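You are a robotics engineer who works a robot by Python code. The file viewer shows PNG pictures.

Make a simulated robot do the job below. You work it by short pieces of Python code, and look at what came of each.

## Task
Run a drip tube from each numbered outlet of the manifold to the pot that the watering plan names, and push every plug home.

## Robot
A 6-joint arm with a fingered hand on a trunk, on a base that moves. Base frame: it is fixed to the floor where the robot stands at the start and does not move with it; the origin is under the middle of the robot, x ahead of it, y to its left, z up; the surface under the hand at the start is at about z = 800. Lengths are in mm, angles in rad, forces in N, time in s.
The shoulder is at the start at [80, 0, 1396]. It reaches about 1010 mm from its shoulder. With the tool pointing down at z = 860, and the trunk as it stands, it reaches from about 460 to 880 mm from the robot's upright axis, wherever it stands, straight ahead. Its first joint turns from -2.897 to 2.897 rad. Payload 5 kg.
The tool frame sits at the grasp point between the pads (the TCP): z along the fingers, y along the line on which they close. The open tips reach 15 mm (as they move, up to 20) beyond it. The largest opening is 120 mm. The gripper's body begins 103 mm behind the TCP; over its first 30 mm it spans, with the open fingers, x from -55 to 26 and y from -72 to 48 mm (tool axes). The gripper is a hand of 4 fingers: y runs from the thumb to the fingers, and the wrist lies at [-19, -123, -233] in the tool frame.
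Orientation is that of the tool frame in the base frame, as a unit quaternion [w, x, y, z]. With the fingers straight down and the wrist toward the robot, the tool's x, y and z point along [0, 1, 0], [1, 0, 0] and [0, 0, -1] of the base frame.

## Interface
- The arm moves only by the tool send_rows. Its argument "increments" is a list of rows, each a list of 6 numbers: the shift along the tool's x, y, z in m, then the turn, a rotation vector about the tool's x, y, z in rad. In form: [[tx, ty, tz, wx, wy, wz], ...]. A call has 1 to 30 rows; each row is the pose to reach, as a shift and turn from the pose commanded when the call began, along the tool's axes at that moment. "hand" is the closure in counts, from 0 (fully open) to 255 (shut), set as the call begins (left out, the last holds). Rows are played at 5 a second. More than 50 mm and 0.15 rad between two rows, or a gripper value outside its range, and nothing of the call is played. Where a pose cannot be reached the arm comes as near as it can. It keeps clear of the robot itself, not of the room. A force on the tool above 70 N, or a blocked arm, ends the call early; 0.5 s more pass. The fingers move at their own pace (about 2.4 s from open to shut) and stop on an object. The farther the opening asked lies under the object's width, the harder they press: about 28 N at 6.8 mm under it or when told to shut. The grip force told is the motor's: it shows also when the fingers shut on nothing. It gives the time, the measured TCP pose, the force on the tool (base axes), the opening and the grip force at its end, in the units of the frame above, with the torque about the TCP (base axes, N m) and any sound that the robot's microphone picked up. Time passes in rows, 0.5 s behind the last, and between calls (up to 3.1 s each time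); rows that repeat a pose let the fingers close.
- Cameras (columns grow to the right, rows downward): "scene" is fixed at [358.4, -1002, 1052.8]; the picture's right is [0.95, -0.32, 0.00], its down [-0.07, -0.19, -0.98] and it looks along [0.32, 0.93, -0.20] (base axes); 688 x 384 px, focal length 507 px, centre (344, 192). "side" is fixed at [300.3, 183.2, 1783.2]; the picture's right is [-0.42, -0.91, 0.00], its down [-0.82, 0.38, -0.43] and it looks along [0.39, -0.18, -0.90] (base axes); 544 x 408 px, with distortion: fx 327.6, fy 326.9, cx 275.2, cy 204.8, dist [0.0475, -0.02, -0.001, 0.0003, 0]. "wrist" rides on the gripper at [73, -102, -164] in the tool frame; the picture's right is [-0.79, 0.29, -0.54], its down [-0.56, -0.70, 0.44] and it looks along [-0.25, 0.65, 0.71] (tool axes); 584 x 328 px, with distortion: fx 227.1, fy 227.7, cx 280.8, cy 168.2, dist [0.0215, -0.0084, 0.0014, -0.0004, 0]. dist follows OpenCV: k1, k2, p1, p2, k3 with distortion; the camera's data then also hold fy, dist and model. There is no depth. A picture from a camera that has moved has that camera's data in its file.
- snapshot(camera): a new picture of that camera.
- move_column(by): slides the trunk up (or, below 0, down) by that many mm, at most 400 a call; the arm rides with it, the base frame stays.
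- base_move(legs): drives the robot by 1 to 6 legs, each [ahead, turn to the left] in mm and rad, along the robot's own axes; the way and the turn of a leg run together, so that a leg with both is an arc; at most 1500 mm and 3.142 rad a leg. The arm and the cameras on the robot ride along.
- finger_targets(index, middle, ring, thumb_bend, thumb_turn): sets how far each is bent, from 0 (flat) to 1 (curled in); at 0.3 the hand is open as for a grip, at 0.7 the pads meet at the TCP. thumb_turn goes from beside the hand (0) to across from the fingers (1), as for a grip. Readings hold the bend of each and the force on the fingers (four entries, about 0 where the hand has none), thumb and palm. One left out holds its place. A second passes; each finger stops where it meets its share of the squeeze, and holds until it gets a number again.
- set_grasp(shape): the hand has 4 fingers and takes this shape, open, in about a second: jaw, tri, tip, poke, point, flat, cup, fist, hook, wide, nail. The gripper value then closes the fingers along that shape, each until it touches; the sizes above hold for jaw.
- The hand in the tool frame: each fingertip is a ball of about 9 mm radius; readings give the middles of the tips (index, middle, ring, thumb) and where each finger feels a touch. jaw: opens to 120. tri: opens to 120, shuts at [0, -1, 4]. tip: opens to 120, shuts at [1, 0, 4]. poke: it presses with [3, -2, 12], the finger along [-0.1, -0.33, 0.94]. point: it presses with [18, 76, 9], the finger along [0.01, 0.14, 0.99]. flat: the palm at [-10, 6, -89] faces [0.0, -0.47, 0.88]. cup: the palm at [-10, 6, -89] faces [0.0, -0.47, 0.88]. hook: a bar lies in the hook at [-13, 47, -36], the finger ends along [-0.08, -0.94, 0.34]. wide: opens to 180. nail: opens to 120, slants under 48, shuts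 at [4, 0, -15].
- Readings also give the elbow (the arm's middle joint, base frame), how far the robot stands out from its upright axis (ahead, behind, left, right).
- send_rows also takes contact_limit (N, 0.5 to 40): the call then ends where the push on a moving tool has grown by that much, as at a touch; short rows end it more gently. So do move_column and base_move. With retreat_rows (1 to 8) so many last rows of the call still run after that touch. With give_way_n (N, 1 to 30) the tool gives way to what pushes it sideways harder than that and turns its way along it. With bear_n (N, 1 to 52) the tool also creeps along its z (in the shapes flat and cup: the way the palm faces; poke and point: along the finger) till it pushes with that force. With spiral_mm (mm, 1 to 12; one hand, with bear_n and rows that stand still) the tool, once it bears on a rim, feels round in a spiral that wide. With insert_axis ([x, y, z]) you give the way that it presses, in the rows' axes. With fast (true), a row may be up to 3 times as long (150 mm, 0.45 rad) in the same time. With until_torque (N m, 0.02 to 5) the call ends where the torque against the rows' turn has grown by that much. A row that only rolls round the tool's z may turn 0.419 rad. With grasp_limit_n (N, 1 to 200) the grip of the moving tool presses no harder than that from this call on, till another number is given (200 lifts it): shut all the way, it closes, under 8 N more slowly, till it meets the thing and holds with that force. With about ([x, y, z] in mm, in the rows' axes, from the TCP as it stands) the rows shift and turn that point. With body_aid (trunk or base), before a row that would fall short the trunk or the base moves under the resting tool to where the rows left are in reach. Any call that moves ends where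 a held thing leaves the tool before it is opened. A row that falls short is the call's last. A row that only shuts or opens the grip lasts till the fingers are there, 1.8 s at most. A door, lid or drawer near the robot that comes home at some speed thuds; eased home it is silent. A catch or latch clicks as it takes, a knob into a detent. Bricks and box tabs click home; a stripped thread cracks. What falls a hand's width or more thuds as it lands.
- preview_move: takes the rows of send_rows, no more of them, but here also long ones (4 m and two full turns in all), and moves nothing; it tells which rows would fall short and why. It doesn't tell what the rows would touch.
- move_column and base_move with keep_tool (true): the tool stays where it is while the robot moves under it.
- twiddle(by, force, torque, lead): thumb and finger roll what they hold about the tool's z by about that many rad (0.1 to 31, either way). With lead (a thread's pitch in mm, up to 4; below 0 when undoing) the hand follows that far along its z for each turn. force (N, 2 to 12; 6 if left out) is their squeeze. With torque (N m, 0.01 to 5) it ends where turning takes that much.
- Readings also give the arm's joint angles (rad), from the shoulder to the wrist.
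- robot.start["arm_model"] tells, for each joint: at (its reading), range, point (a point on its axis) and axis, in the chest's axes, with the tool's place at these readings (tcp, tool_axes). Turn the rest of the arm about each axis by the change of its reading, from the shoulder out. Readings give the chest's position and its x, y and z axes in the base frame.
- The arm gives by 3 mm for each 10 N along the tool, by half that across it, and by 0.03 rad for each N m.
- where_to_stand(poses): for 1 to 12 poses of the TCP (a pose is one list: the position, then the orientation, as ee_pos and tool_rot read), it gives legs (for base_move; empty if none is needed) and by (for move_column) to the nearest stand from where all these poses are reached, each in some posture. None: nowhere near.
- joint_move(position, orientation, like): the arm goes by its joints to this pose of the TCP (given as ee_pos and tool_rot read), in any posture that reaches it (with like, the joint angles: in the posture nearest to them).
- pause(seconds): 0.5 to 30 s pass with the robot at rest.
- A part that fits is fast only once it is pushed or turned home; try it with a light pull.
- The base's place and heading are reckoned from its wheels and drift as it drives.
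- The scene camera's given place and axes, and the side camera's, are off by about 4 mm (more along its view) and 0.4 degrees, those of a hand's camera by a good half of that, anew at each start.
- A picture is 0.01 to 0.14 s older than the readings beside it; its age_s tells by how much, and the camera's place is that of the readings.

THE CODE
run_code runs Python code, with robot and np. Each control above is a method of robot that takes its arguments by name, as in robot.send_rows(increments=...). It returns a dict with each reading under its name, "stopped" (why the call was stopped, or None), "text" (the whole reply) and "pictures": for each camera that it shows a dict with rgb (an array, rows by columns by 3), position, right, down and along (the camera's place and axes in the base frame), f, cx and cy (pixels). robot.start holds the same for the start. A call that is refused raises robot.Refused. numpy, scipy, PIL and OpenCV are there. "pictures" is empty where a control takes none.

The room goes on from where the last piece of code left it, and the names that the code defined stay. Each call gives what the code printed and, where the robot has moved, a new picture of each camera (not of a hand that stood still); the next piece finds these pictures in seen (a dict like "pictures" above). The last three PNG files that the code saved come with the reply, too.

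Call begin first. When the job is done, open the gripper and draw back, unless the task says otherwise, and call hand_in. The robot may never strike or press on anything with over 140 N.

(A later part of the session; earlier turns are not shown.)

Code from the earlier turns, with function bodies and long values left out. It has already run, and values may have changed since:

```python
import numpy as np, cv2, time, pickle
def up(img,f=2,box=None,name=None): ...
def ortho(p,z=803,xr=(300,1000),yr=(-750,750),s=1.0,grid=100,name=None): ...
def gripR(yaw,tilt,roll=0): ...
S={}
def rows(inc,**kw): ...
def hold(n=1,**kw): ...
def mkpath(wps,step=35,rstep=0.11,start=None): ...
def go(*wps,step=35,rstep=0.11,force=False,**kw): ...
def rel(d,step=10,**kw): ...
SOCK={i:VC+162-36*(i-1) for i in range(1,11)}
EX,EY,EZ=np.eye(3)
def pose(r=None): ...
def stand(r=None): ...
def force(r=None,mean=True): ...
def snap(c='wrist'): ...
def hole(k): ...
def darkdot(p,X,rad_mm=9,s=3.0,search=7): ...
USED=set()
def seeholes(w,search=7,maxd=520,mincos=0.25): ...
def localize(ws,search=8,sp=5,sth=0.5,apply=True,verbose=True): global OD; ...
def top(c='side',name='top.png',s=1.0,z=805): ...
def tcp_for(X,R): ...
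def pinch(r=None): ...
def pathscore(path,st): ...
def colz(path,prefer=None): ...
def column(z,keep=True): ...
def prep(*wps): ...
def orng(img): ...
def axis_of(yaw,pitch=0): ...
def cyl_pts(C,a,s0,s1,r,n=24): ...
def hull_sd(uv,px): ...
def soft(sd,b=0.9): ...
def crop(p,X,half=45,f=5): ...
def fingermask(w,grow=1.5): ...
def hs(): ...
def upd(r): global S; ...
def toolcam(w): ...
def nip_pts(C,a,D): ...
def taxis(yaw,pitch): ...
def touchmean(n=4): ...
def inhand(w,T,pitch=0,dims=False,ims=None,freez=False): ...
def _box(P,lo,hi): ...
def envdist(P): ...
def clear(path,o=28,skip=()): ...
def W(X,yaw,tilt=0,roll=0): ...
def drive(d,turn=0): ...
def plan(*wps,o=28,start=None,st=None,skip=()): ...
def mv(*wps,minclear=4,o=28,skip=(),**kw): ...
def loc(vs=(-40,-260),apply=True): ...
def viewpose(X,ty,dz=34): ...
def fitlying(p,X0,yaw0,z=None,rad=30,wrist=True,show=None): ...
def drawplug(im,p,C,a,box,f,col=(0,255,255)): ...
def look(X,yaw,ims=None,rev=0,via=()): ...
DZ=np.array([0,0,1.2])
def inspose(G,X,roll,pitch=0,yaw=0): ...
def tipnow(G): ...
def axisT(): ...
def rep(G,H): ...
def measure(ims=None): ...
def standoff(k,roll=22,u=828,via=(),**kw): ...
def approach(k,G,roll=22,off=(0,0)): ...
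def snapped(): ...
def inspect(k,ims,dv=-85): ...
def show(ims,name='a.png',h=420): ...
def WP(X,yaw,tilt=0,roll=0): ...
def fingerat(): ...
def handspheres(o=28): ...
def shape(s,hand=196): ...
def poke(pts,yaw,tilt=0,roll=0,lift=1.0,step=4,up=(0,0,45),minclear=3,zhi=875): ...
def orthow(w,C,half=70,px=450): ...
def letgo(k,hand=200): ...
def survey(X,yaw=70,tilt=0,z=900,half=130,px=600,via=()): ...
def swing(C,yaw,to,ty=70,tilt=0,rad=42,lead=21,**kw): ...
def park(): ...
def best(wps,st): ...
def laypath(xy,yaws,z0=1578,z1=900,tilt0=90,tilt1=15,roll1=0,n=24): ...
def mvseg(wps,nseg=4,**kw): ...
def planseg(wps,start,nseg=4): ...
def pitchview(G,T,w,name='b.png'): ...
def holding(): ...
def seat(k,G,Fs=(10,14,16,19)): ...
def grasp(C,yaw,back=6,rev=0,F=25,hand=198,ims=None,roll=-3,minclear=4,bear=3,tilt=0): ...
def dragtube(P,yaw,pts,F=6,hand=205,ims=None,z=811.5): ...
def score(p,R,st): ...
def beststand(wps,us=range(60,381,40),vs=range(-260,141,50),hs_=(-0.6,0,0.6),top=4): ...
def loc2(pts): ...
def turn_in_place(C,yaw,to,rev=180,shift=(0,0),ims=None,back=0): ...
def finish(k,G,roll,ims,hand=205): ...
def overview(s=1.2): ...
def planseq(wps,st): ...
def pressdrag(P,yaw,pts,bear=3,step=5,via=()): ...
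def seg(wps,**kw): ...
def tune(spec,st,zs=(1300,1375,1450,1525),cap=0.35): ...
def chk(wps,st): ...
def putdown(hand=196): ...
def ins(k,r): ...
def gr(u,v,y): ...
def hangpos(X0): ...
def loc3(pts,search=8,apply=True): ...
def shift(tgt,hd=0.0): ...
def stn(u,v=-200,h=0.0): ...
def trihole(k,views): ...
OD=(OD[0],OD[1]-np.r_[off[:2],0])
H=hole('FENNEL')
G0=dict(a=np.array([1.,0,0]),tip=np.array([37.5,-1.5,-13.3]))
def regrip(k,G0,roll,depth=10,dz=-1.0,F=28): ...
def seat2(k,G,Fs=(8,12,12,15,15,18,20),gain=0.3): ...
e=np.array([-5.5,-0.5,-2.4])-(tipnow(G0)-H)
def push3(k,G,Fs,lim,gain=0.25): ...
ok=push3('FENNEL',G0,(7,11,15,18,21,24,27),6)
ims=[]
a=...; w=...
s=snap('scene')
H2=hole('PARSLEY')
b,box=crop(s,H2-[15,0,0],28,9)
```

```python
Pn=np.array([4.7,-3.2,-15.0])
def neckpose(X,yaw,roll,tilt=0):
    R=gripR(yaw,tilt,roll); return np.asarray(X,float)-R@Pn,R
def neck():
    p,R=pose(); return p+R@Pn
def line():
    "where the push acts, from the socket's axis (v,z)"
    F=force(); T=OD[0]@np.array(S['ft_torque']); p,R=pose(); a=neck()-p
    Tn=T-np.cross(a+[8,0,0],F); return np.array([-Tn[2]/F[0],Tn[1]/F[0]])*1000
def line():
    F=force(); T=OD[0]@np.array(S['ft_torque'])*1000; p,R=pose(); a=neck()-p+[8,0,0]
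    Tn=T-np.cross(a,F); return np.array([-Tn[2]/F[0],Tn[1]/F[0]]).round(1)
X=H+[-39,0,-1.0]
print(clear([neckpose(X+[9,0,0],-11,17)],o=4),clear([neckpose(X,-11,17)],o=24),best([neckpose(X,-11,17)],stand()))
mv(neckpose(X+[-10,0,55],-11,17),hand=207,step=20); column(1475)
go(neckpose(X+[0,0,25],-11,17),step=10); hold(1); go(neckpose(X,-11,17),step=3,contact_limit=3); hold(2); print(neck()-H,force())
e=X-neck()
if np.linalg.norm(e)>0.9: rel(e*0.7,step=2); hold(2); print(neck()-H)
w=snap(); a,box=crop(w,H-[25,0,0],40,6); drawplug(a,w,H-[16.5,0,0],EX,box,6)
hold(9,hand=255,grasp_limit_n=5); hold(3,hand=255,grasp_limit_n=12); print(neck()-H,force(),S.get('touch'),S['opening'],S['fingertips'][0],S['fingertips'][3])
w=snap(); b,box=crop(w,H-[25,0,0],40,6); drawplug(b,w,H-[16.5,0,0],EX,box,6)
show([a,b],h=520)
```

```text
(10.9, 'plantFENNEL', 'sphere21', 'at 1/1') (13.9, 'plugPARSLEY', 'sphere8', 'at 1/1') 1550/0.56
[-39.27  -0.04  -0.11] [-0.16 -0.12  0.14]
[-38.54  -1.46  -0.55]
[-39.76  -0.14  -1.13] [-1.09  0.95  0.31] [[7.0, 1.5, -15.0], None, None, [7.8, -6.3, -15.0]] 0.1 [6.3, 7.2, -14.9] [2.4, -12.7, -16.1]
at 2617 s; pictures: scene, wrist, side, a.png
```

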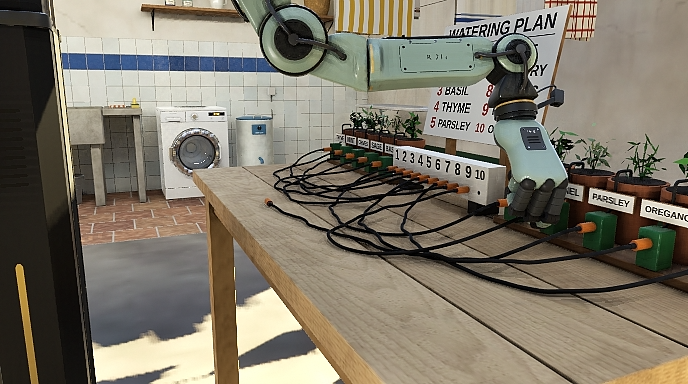

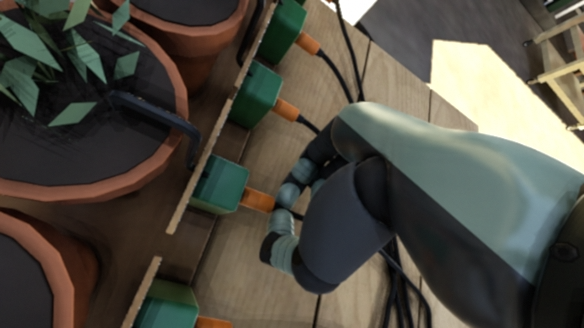

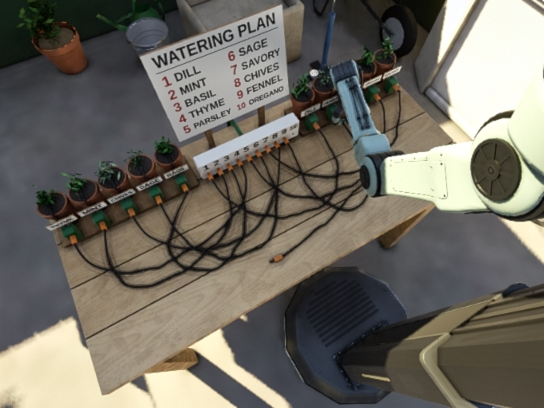

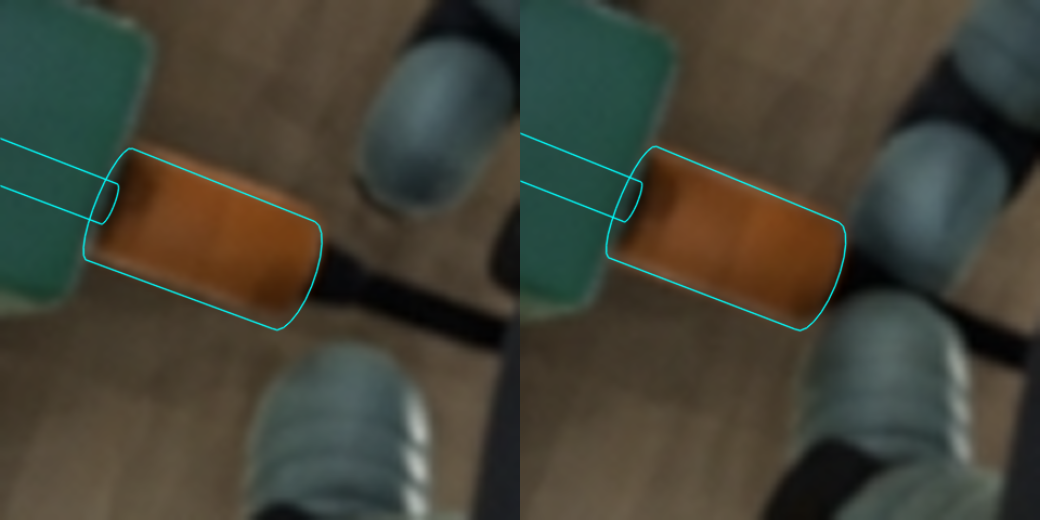

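```python
def push4(Fs,gain=0.25):
    d=np.zeros(3)
    for F in Fs:
        p,R=pose(); inc=np.r_[R.T@d/1000,0,0,0]
        rows([inc]*4,bear_n=F,insert_axis=axisT()); print('t',S['time'],neck()-H,'F',force(),'line',line(),S.get('touch'),S['opening'])
        if snapped(): return True
        f=force(); d=np.clip(np.array([0,f[1],f[2]])*gain,-1,1)
        if (neck()-H)[0]>-28 or S['opening']>4: break
    return False
hold(3,hand=255,grasp_limit_n=18)
ok=push4((7,11,15,18,21,24,27)); print('SEATED' if ok else 'NOT seated')
hold(6,bear_n=2,insert_axis=axisT()); print(neck()-H,force())
w=snap(); b,box=crop(w,H-[20,0,0],40,6); drawplug(b,w,H-[12.5,0,0],EX,box,6); show([b],h=520)
```

```text
t 2618.7 [-39.22  -0.26  -0.86] F [-4.82  0.48  0.  ] line [-3.2 12. ] [[7.9, 0.5, -14.3], None, None, [6.7, -6.2, -16.7]] 0.1
t 2619.7 [-37.96   1.27  -1.21] F [-9.36  0.71  0.03] line [-4.1 -4.6] [[8.4, 0.7, -15.6], None, None, [5.7, -5.9, -14.9]] 0.1
   >>  ['heard: snap']
t 2620.7 [-35.75  -0.02  -0.52] F [-10.49   0.35  -0.05] line [-2.   3.2] [[7.2, 0.8, -15.6], None, None, [6.8, -5.8, -16.7]] 0.1
SEATED
[-36.73  -0.3   -0.83] [-5.28  0.61  0.01]
at 2622 s; pictures: scene, wrist, side, a.png
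```

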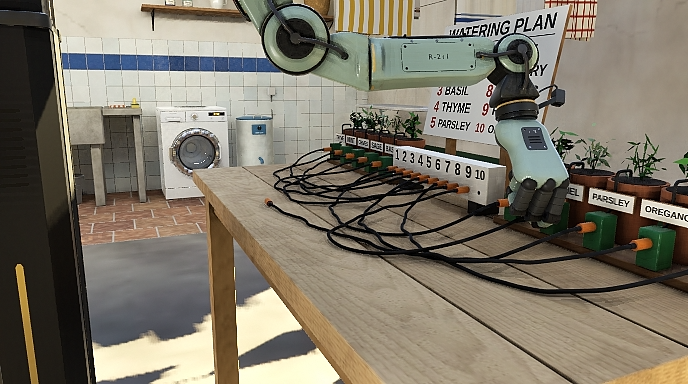

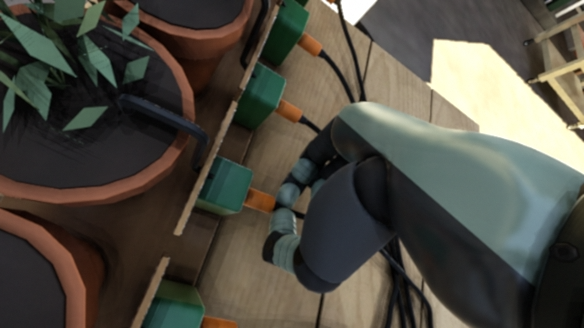

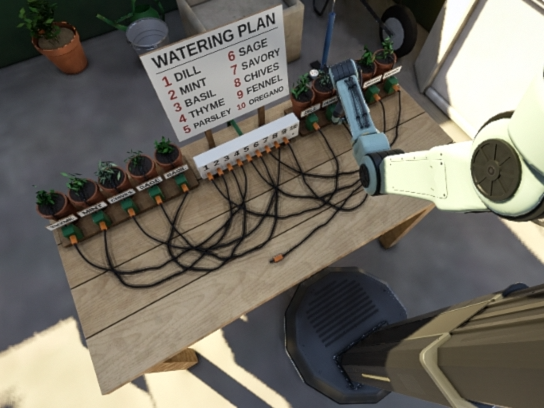

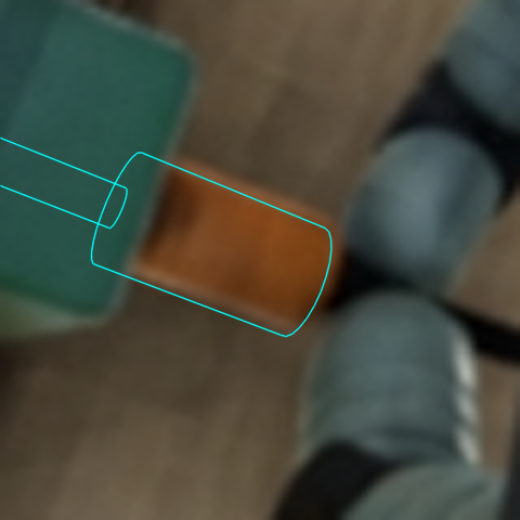

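```python
for F in (12,15): hold(4,bear_n=F,insert_axis=axisT()); print(neck()-H,force(),S['extra'])
hold(6,bear_n=2,insert_axis=axisT()); hold(3,bear_n=1.5,insert_axis=axisT()); print(neck()-H,force())
hold(2,hand=255,grasp_limit_n=6); hold(4,hand=207,grasp_limit_n=200); USED.add('FENNEL')
rel([-10,0,12],step=4); rel([-15,0,40],step=10)
ims=[]; inspect('FENNEL',ims)
mv(W([760,-400,960],20,0)); hold(1); s=snap('scene')
for k in ('DILL','FENNEL','PARSLEY','OREGANO'):
    H2=hole(k); b,box=crop(s,H2-[15,0,0],22,11); drawplug(b,s,H2-[12.5,0,0],EX,box,11); ims.append(b)
show(ims,h=340)
```

```text
[-35.82   0.39  -0.83] [-7.9   1.53  0.26] []
[-35.3    0.95  -0.54] [-12.81   0.92   0.17] []
[-36.13   0.29  -0.61] [-1.79  1.04 -0.13]
at 2638 s; pictures: scene, wrist, side, a.png
```

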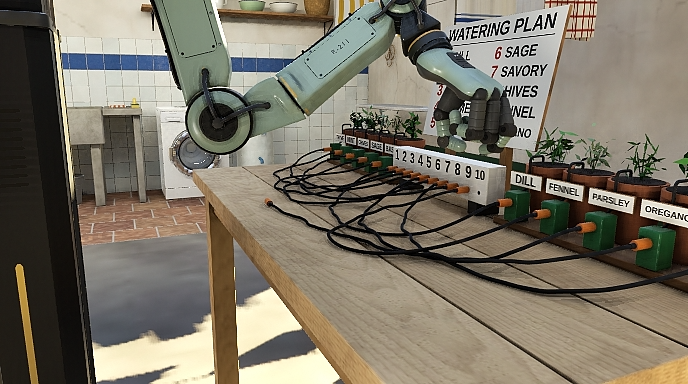

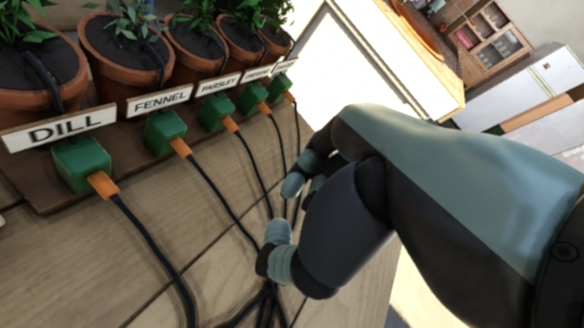

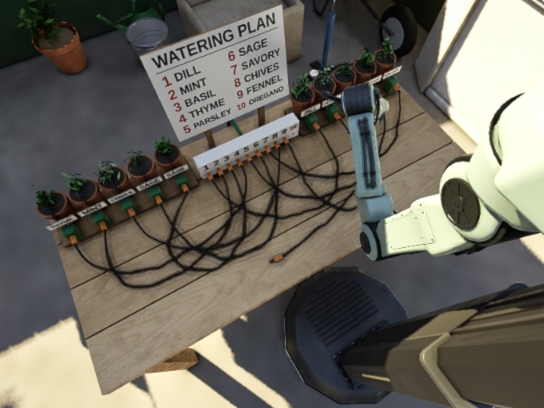

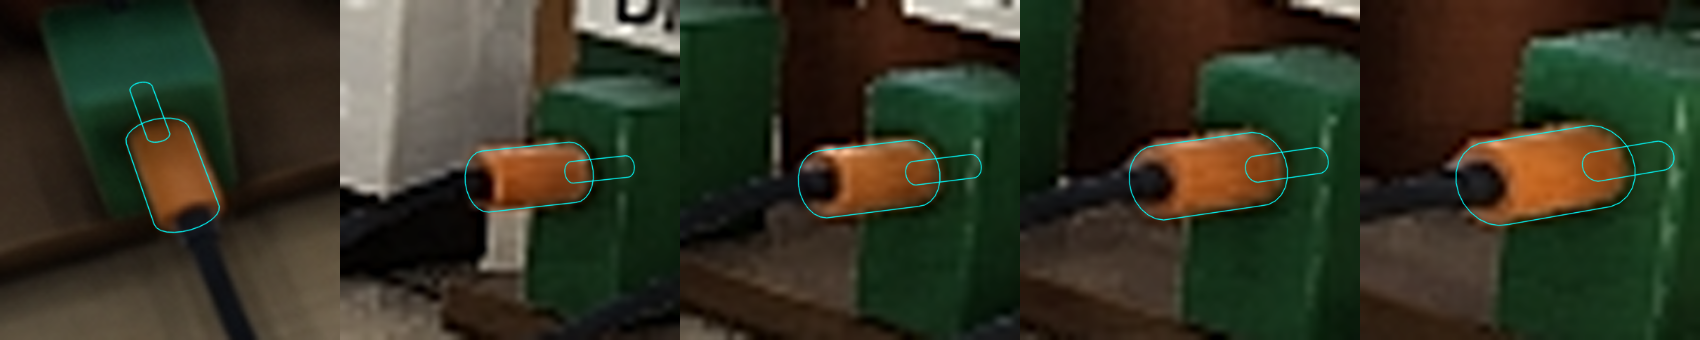

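```python
mv(W([720,-450,1000],40,0)); column(1450); drive(-130); mv(W([640,-720,1020],40)); hold(1); top(s=1.2)
im=ortho(snap('side'),z=805,xr=(450,920),yr=(-650,120),s=2.0,grid=50,name='a.png')
```

```text
stand [ 126.7  -200.79    0.04 1448.7 ] pinch [ 719.81 -448.04  999.61]
at 2647 s; pictures: scene, wrist, side, top.png, a.png
```

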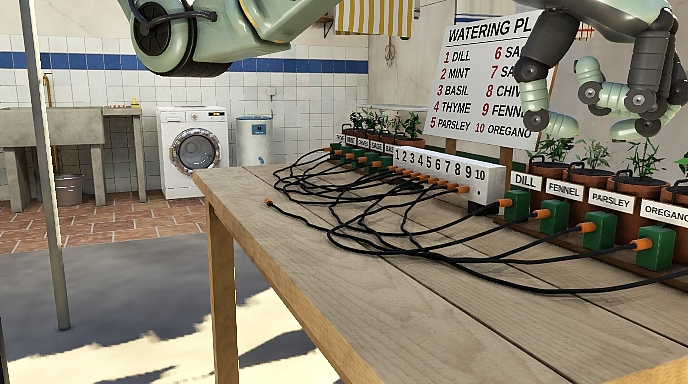

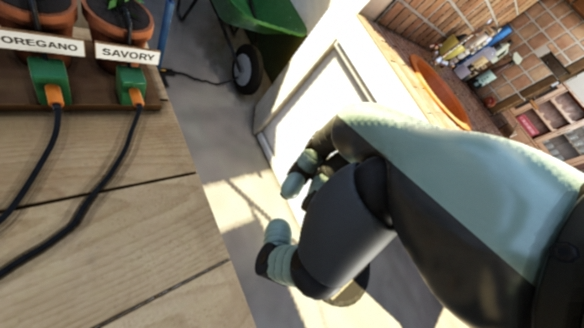

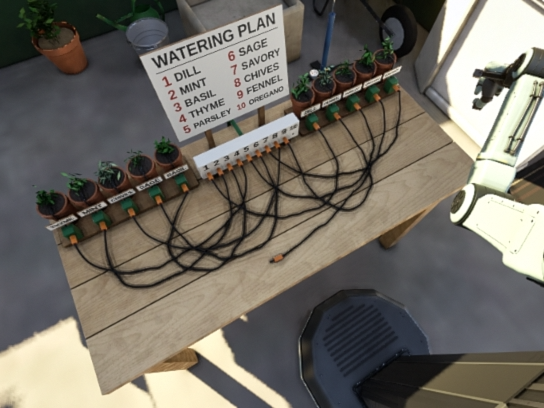

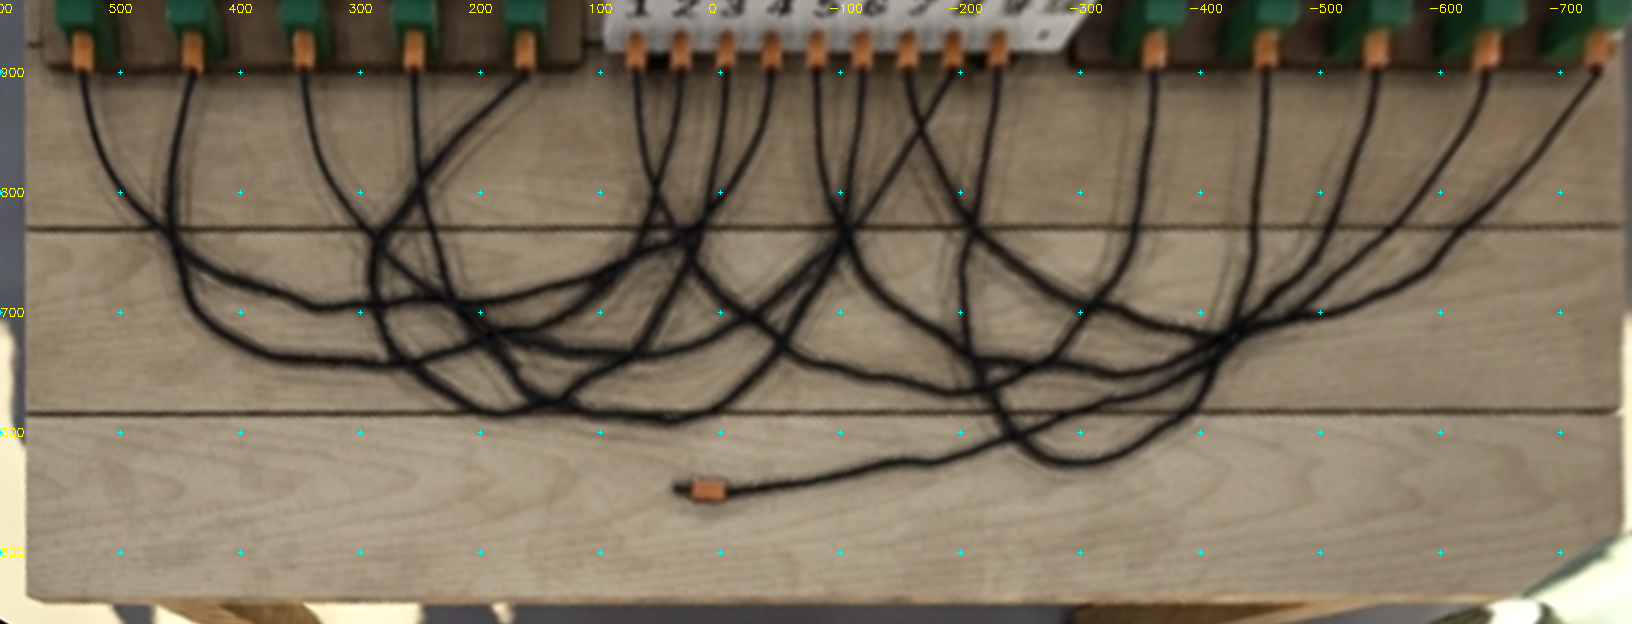

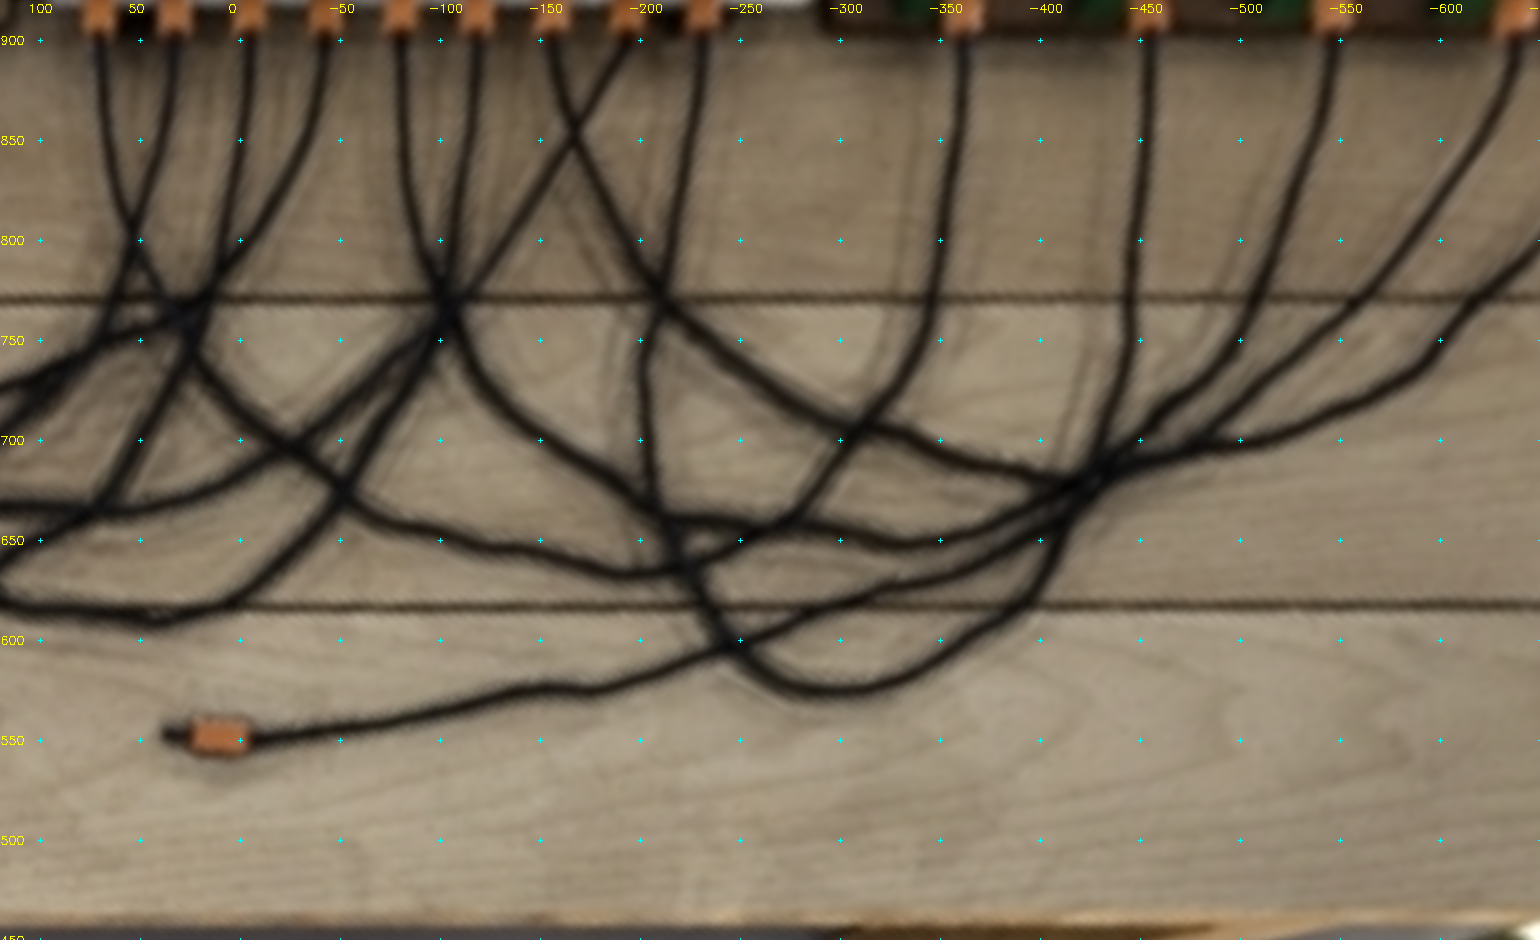

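```python
mv(W([780,-330,930],40,10))
off=trihole(10,[([800,-300,900],35,5),([800,-320,880],50,0),([790,-380,880],55,0),([790,-260,880],45,0),([780,-340,878],25,0)])
OD=(OD[0],OD[1]-np.r_[off[:2],0])
st=stand(); print(np.array(st))
specH=[([551,3,808],90,0,0,0),([520,-30,930],96,20,12,10),([475,-150,1100],110,40,24,15),([450,-280,1220],115,50,24,15),([560,-230,1280],85,50,36,15),([680,-200,1220],55,45,24,15)]
for u in (20,-10,-40):
    s_=(u,st[1]+(u-st[0])*st[2],st[2])
    try:
        P=tune(specH,s_,zs=(1300,1375,1450,1525)); print(u,chk(P,s_),'view',best([viewpose([551,10],80)],s_))
    except RuntimeError as e: print(u,e)
```

```text
view dir [-0.47  0.27  0.84] dist 241 off [ 0.4 -3. ]
view dir [-0.6   0.2   0.78] dist 228 off [ 1.5 -0.7]
view dir [-0.65 -0.08  0.75] dist 234 off [ 2.2 -1.2]
view dir [-0.54  0.44  0.71] dist 250 off [ 1.  -1.8]
view dir [-0.49  0.14  0.86] dist 206 off [ 1.6 -1.6]
hole off [-1.49  1.91  0.54] [0.72, 0.49, 0.23, 0.43, 0.42]
[ 129.04 -202.28    0.04 1449.2 ]
(90,0,1375:0.10) (108,10,1375:0.09) (98,55,1375:0.14) (91,65,1525:0.07) (85,65,1525:0.31) (67,45,1525:0.38)
20 1350/0.09 | 1350/0.11 | 1450/0.04 | 1200/0.09 | 1525/0.31 view 1350/0.08
(90,0,1375:0.17) (108,20,1375:0.16) (98,55,1375:0.18) (91,65,1525:0.12) (85,65,1525:0.35) (67,45,1525:0.43)
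-10 1350/0.15 | 1375/0.16 | 1475/0.09 | 1550/0.14 | 1525/0.35 view 1350/0.14
(90,0,1375:0.23) (108,20,1375:0.22) (98,40,1450:0.20) (91,65,1525:0.17) (73,50,1525:0.31) (55,45,1525:0.44)
-40 1350/0.22 | 1425/0.17 | 1475/0.14 | 1550/0.19 | 1550/0.35 view 1350/0.21
at 2659 s; pictures: scene, wrist, side
```

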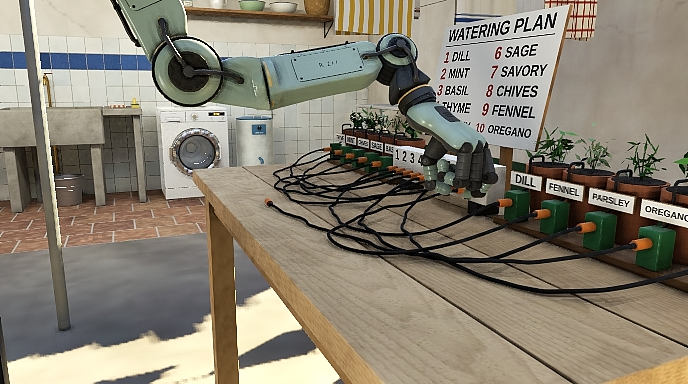

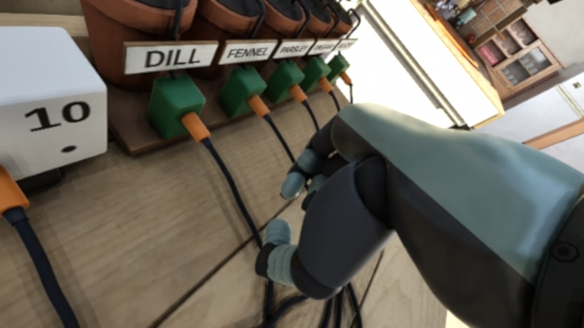

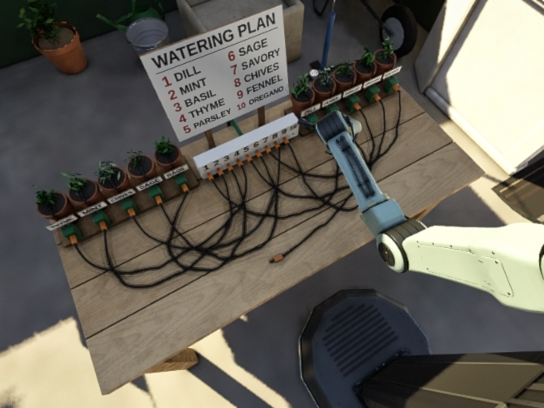

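```python
mv(W([690,-150,980],50,10)); column(1375); drive(-160)
P=tune(specH,stand(),zs=(1375,1450,1525)); print(chk(P,stand()))
ims=[]
C,yaw=look([551,10],90,ims,rev=-10,via=[W([600,-30,930],70)]); w=snap(); ims.append(orthow(w,C,110,500)); show(ims)
```

```text
stand [ -34.58 -208.14    0.04 1377.4 ] pinch [ 685.72 -146.56  979.4 ]
(90,0,1375:0.22) (108,20,1375:0.21) (98,40,1450:0.19) (91,65,1525:0.16) (73,50,1525:0.31) (55,45,1525:0.43)
1350/0.21 | 1425/0.16 | 1475/0.13 | 1550/0.18 | 1550/0.34
plug [548.08  11.64 807.5 ] yaw 86.3 fit 0.10
at 2669 s; pictures: scene, wrist, side, a.png
```

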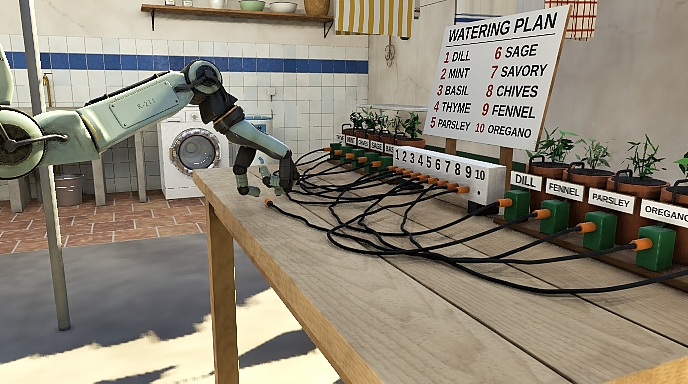

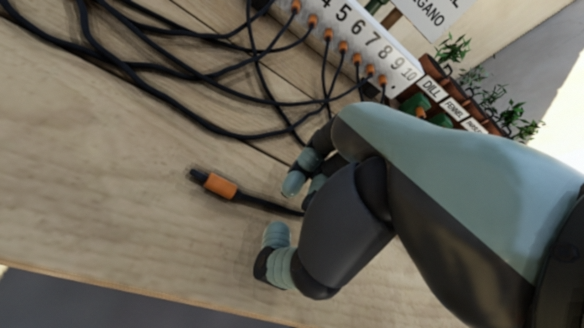

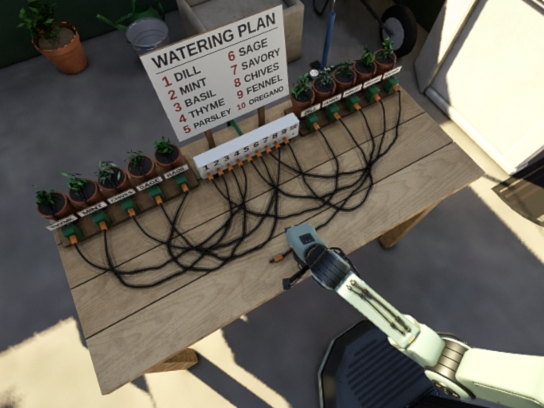

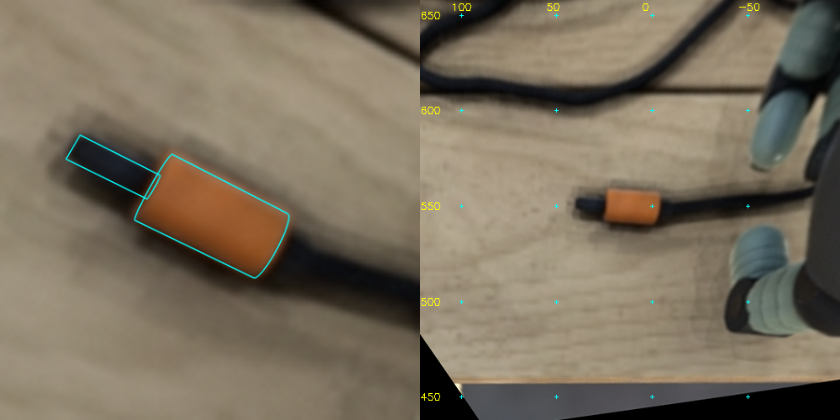

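```python
ims=[]
d=grasp(C,yaw,back=6,rev=0,roll=-0.5,bear=3.5); print('depth',d)
if d<-13.8:
    for wp in P[1:4]:
        seg([wp],step=16); ims.append(up(snap('scene')['rgb'],2,(220,20,560,300)))
    show(ims)
```

```text
>> stopped in row 9: the force on the tool changed by as much as was asked 
down at [549.64   6.24 809.52] off [1.94 0.59 2.02] touch [[8.5, 18.1, -6.8], None, None, None]
shut 808.1 [[6.3, 7.1, -12.1], None, None, [3.9, -10.3, -13.8]]
held: touch [  3.83   4.63 -13.13   4.1   -7.97 -15.03] open 6.3 grip 24.9 tips [4.2, 10.7, -16.1] [2.6, -14.3, -17.3]
depth -14.083333333333332
t 2683.0 [519.99 -30.   931.71] F [-0.1   1.11 -0.2 ] depth -12.8 col 1377.0999999999992
t 2687.4 [ 476.06 -150.96 1098.81] F [ 0.15 -0.52 -1.4 ] depth -13.6 col 1423.0999999999992
t 2692.1 [ 450.12 -280.15 1221.42] F [-0.74  0.67 -1.1 ] depth -13.1 col 1477.299999999999
at 2692 s; pictures: scene, wrist, side, a.png
```

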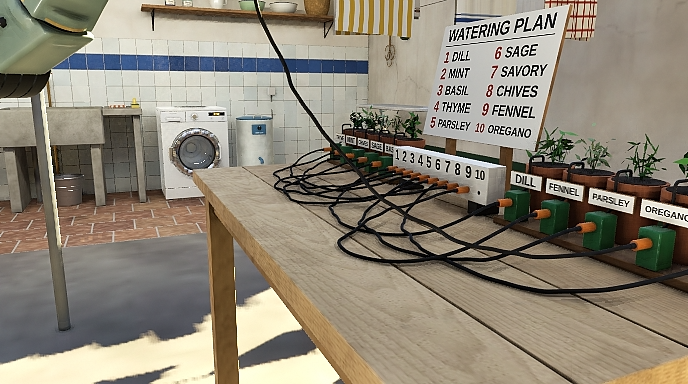

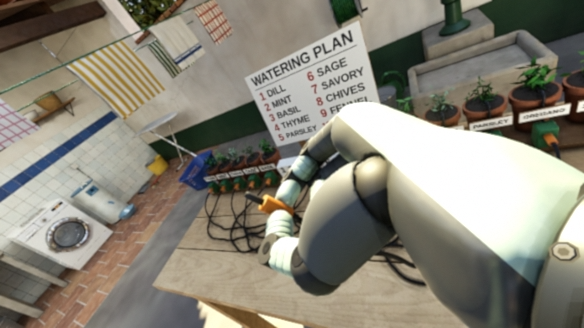

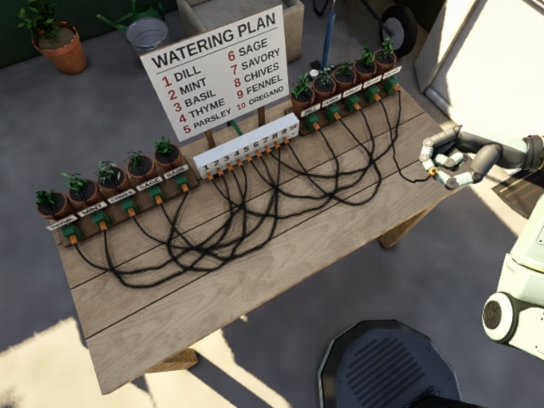

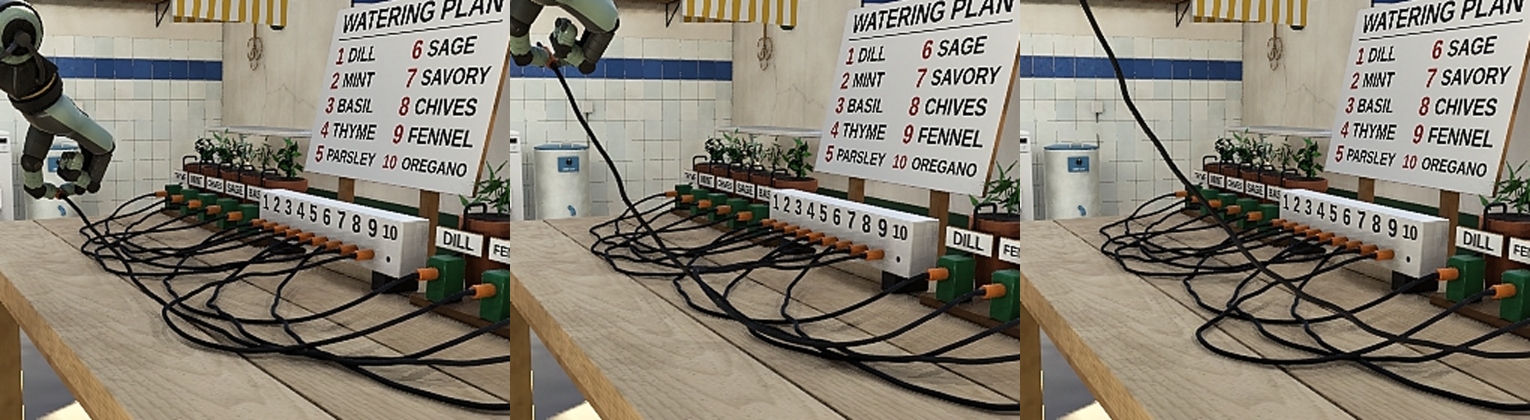

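```python
wps=[W([540,-200,1120],85,45),W([660,-190,1020],55,25)]
print(chk([pose()]+wps,stand()), score(*wps[-1],(130,-202,0.04,stand()[3])))
seg(wps,step=20); drive(164); print(S.get('touch'))
seg([W([770,-235,925],20,10,8)],step=18); standoff(10,27)
ims=[]; T=touchmean(3); w=snap(); G=inhand(w,T+DZ,ims=ims); print('touch',T.mean(0),'fit',G['x'],'tip',G['tip'],'rms',G['rms'])
ims.append(pitchview(G,T+DZ,w)); show(ims,h=520)
```

```text
1550/0.16 | 1425/0.29 -0.06102505004836742
t 2694.7 [ 540.12 -198.57 1119.85] F [-0.27  0.33 -0.6 ] depth -13.1 col 1477.299999999999
t 2696.8 [ 659.77 -191.57 1021.36] F [-0.11  1.01 -0.4 ] depth -13.0 col 1477.299999999999
stand [ 126.81 -202.47    0.05 1476.9 ] pinch [ 655.93 -191.27 1021.57]
[[3.3, 4.2, -11.4], None, None, [4.2, -8.8, -14.4]]
t 2705.1 [ 767.83 -236.78  925.09] F [-0.38  0.24  0.  ] depth -12.9 col 1376.0999999999992
touch [  2.77  -2.72 -12.48] fit [ 5.73 -1.33 -6.81] tip [ 37.25  -5.45 -11.28] rms 0.8884182466841497
  pitch -10 [  8.2   -1.16 -13.09] [ 38.45  -9.46 -17.74] rms 0.93
  pitch 0 [ 5.73 -1.33 -6.81] [ 37.25  -5.45 -11.28] rms 0.89
  pitch 10 [ 4.58 -1.36 -0.79] [35.84 -1.82 -5.45] rms 0.88
at 2708 s; pictures: scene, wrist, side, a.png
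```

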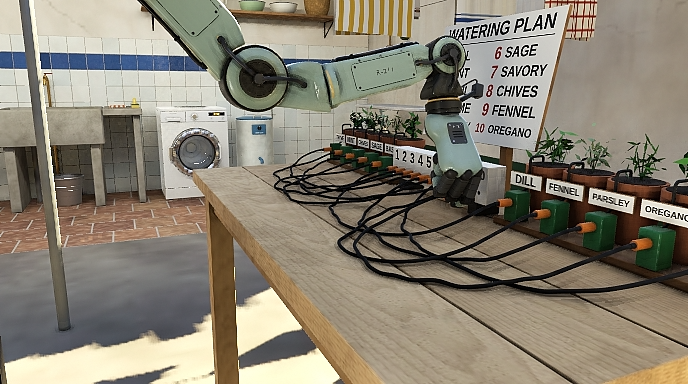

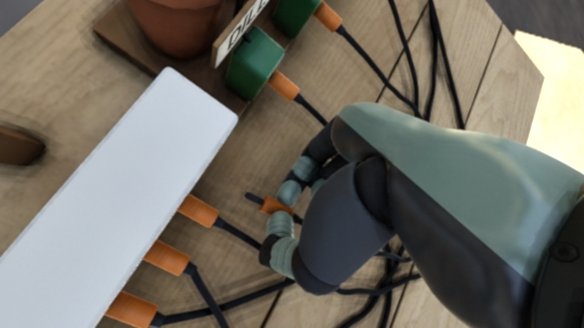

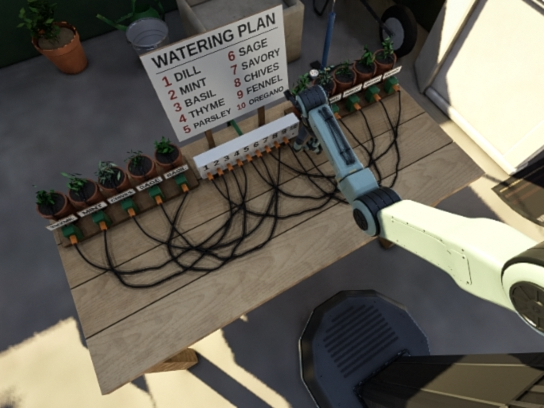

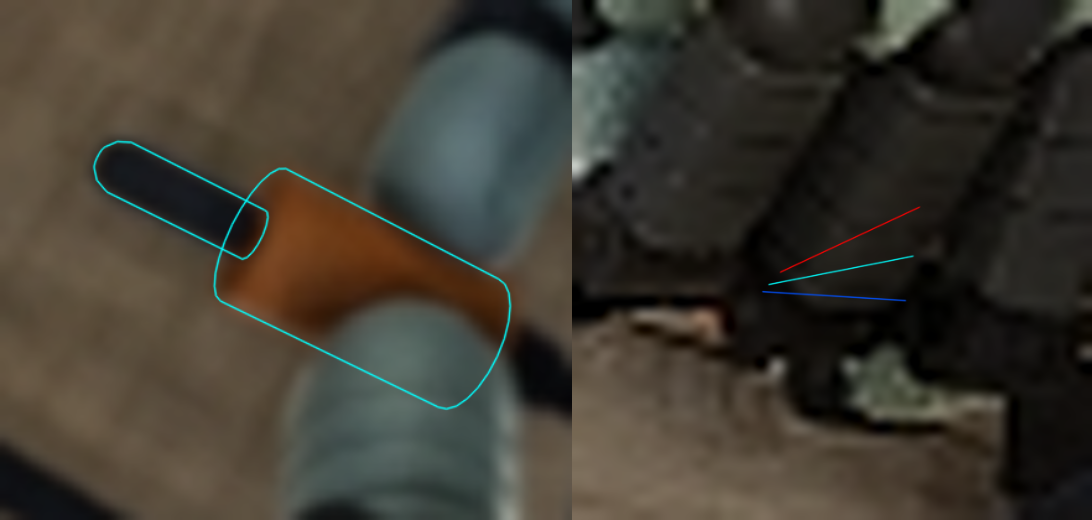

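```python
ims=[]
mv(W([822,-280,850],3,0,8),W([822,-280,822],3,0,-0.5),o=14,step=8,rstep=0.06)
rel([0,0,-16],step=1.5,contact_limit=2.5); print('touch down',pinch(),S.get('touch'))
hold(2,hand=255,grasp_limit_n=5); hold(4,hand=216); print(S['opening'],S.get('touch'))
hold(5,bear_n=3.5); print('down',pinch(),S.get('touch'))
w=snap(); Cp,yp,e=fitlying(w,pinch()[:2]+[6,0],3,show=ims); print(Cp-pinch(),yp)
hold(6,hand=255,grasp_limit_n=5,bear_n=3.5); print('shut',pinch(),S.get('touch'))
rel([0,0,8],step=8); hold(4,hand=255,grasp_limit_n=12); hold(4,hand=255,grasp_limit_n=25)
T=touchmean(3); d=T.mean(0)[2]; print('depth',d,T.ravel(),S['opening'])
ims.append(crop(snap(),pinch(),45,5)[0])
if d<-13.5:
    standoff(10,25,via=[W([822,-275,850],2,0,8)]); G=measure(ims)
    print([(r,clear([inspose(G,hole(10)+[16.5,0,0],r)],o=10)[:3]) for r in (20,24,27,30)])
show(ims)
```

```text
>> stopped in row 9: the force on the tool changed by as much as was asked 
touch down [ 821.43 -280.71  812.13] [[4.0, 5.4, -12.3], None, None, [2.8, -7.9, -12.5]]
21.3 None
down [ 821.99 -279.83  808.7 ] [[9.3, 13.0, -6.7], None, None, [2.2, -17.5, -7.9]]
[ 5.57 -0.05 -1.2 ] 11.460367737099062
shut [ 821.19 -279.77  808.13] [[7.0, 9.5, -12.1], None, None, [1.9, -9.5, -15.3]]
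depth -15.100000000000001 [  3.9    6.17 -14.2    1.83  -7.27 -16.  ] 6.3
touch [  2.94  -0.21 -15.01] fit [ 5.9  -0.05 -7.33] tip [ 37.55  -4.5  -13.81] rms 0.87
[(20, (1.6, 'manifold', 'sphere3')), (24, (1.6, 'manifold', 'sphere3')), (27, (1.6, 'manifold', 'sphere3')), (30, (1.6, 'manifold', 'sphere3'))]
at 2725 s; pictures: scene, wrist, side, a.png
```

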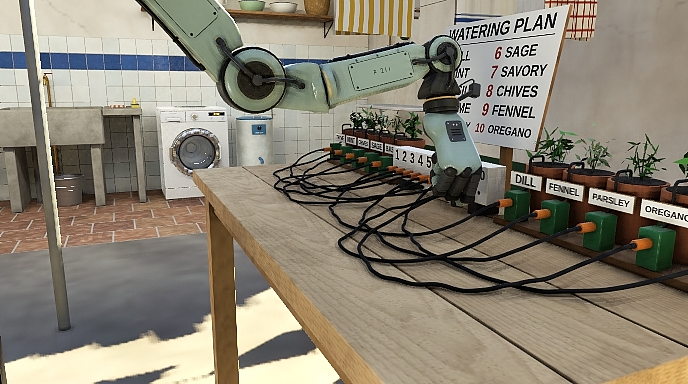

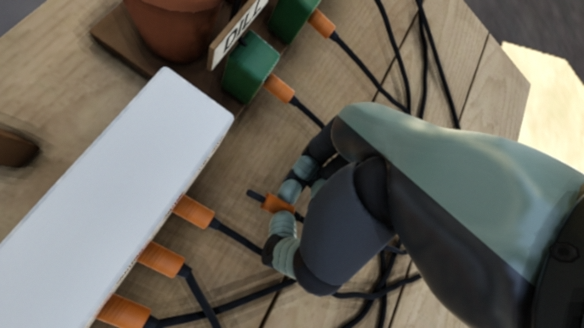

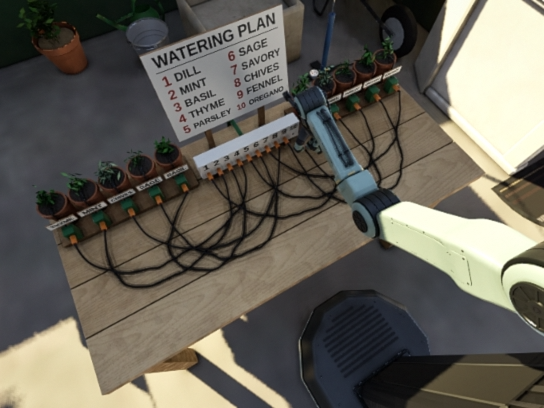

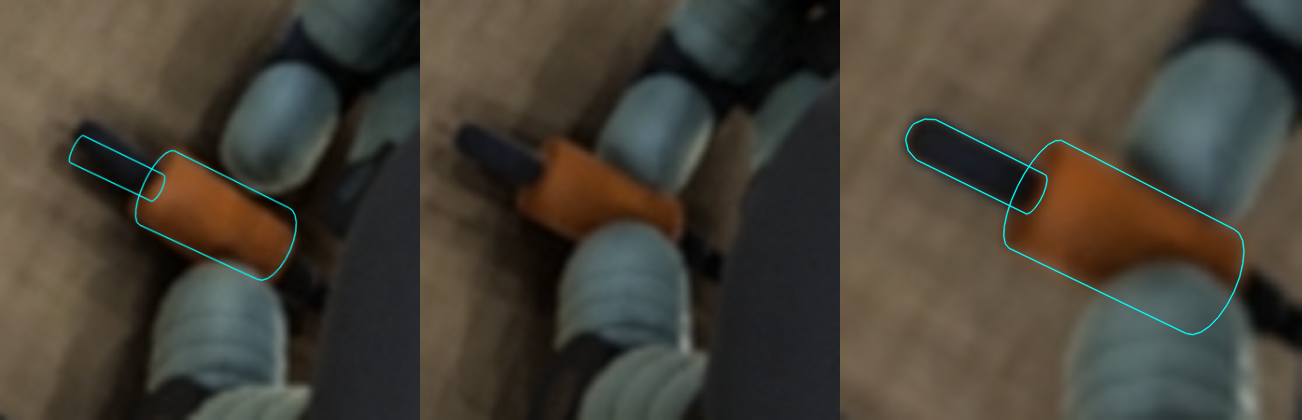

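```python
off=trihole(10,[([805,-275,875],18,15),([800,-300,880],32,8)])
OD=(OD[0],OD[1]-np.r_[0,off[1],0]) if abs(off[1])<4 else OD
ims=[]; standoff(10,25); G=measure(ims); show(ims)
```

```text
view dir [-0.45  0.34  0.82] dist 224 off [ 1.2 -1.9]
view dir [-0.5   0.26  0.83] dist 227 off [ 1.2 -0.8]
hole off [ 0.12  1.11 -1.54] [0.36, 0.36]
touch [  2.88  -0.57 -14.77] fit [ 5.97 -0.13 -7.39] tip [ 37.55  -4.63 -13.57] rms 0.83
at 2732 s; pictures: scene, wrist, side, a.png
```

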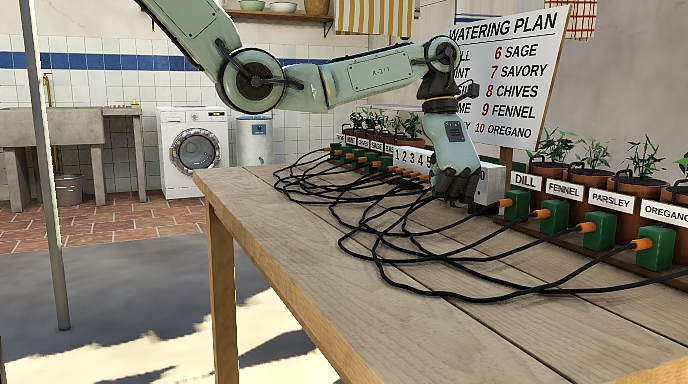

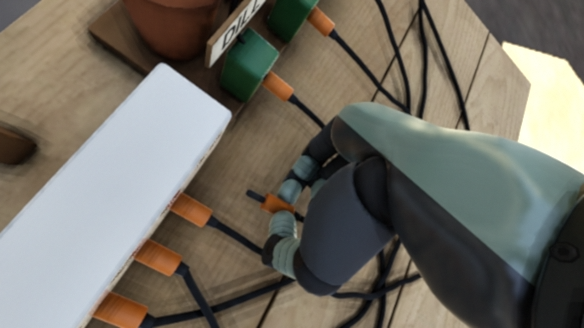

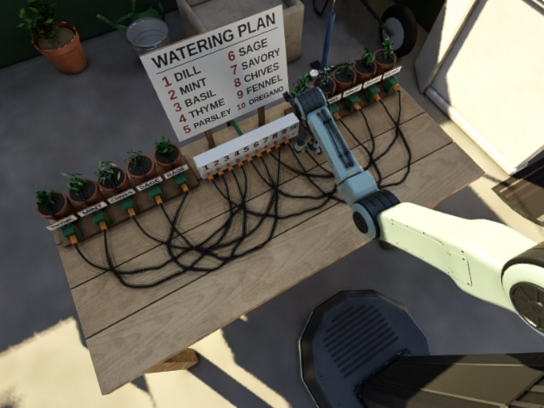

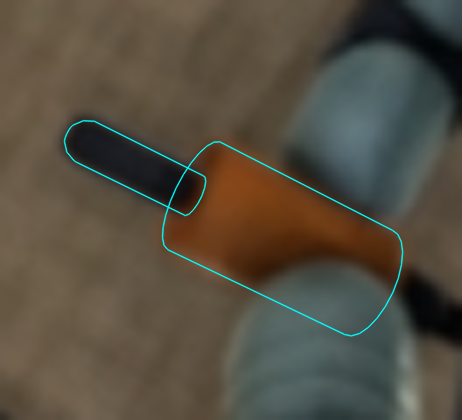

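```python
OD=(OD[0],OD[1]-np.array([-0.7,0.4,0]))
ims=[]; ok=finish(10,G,26,ims)
if ims: show(ims)
```

```text
clear at home (1.6, 'manifold', 'sphere3', 'at 1/1')
   >> stopped in row 14: the force on the tool changed by as much as was asked 
aim [-5.78 -0.56  0.12] contact [5.72 0.26 0.71]
t 2742.0 tip [10.54 -0.71 -0.35] F [-4.58 -1.31 -0.91] Tq [ 0.01 -0.08 -0.09] touch [[3.8, 6.1, -13.7], None, None, [2.8, -6.9, -16.3]]
t 2743.5 tip [14.76 -1.39  0.28] F [-9.73 -1.59 -0.75] Tq [ 0.05 -0.11 -0.13] touch [[3.6, 6.1, -13.5], None, None, [0.9, -7.1, -16.3]]
   >>  ['heard: snap']
t 2744.8 tip [17.74 -0.92 -0.42] F [-11.12  -1.98  -0.86] Tq [-0.01 -0.19 -0.18] touch [[3.8, 5.9, -14.2], None, None, [1.4, -6.4, -15.9]]
SEATED
at 2756 s; pictures: scene, wrist, side, a.png
```

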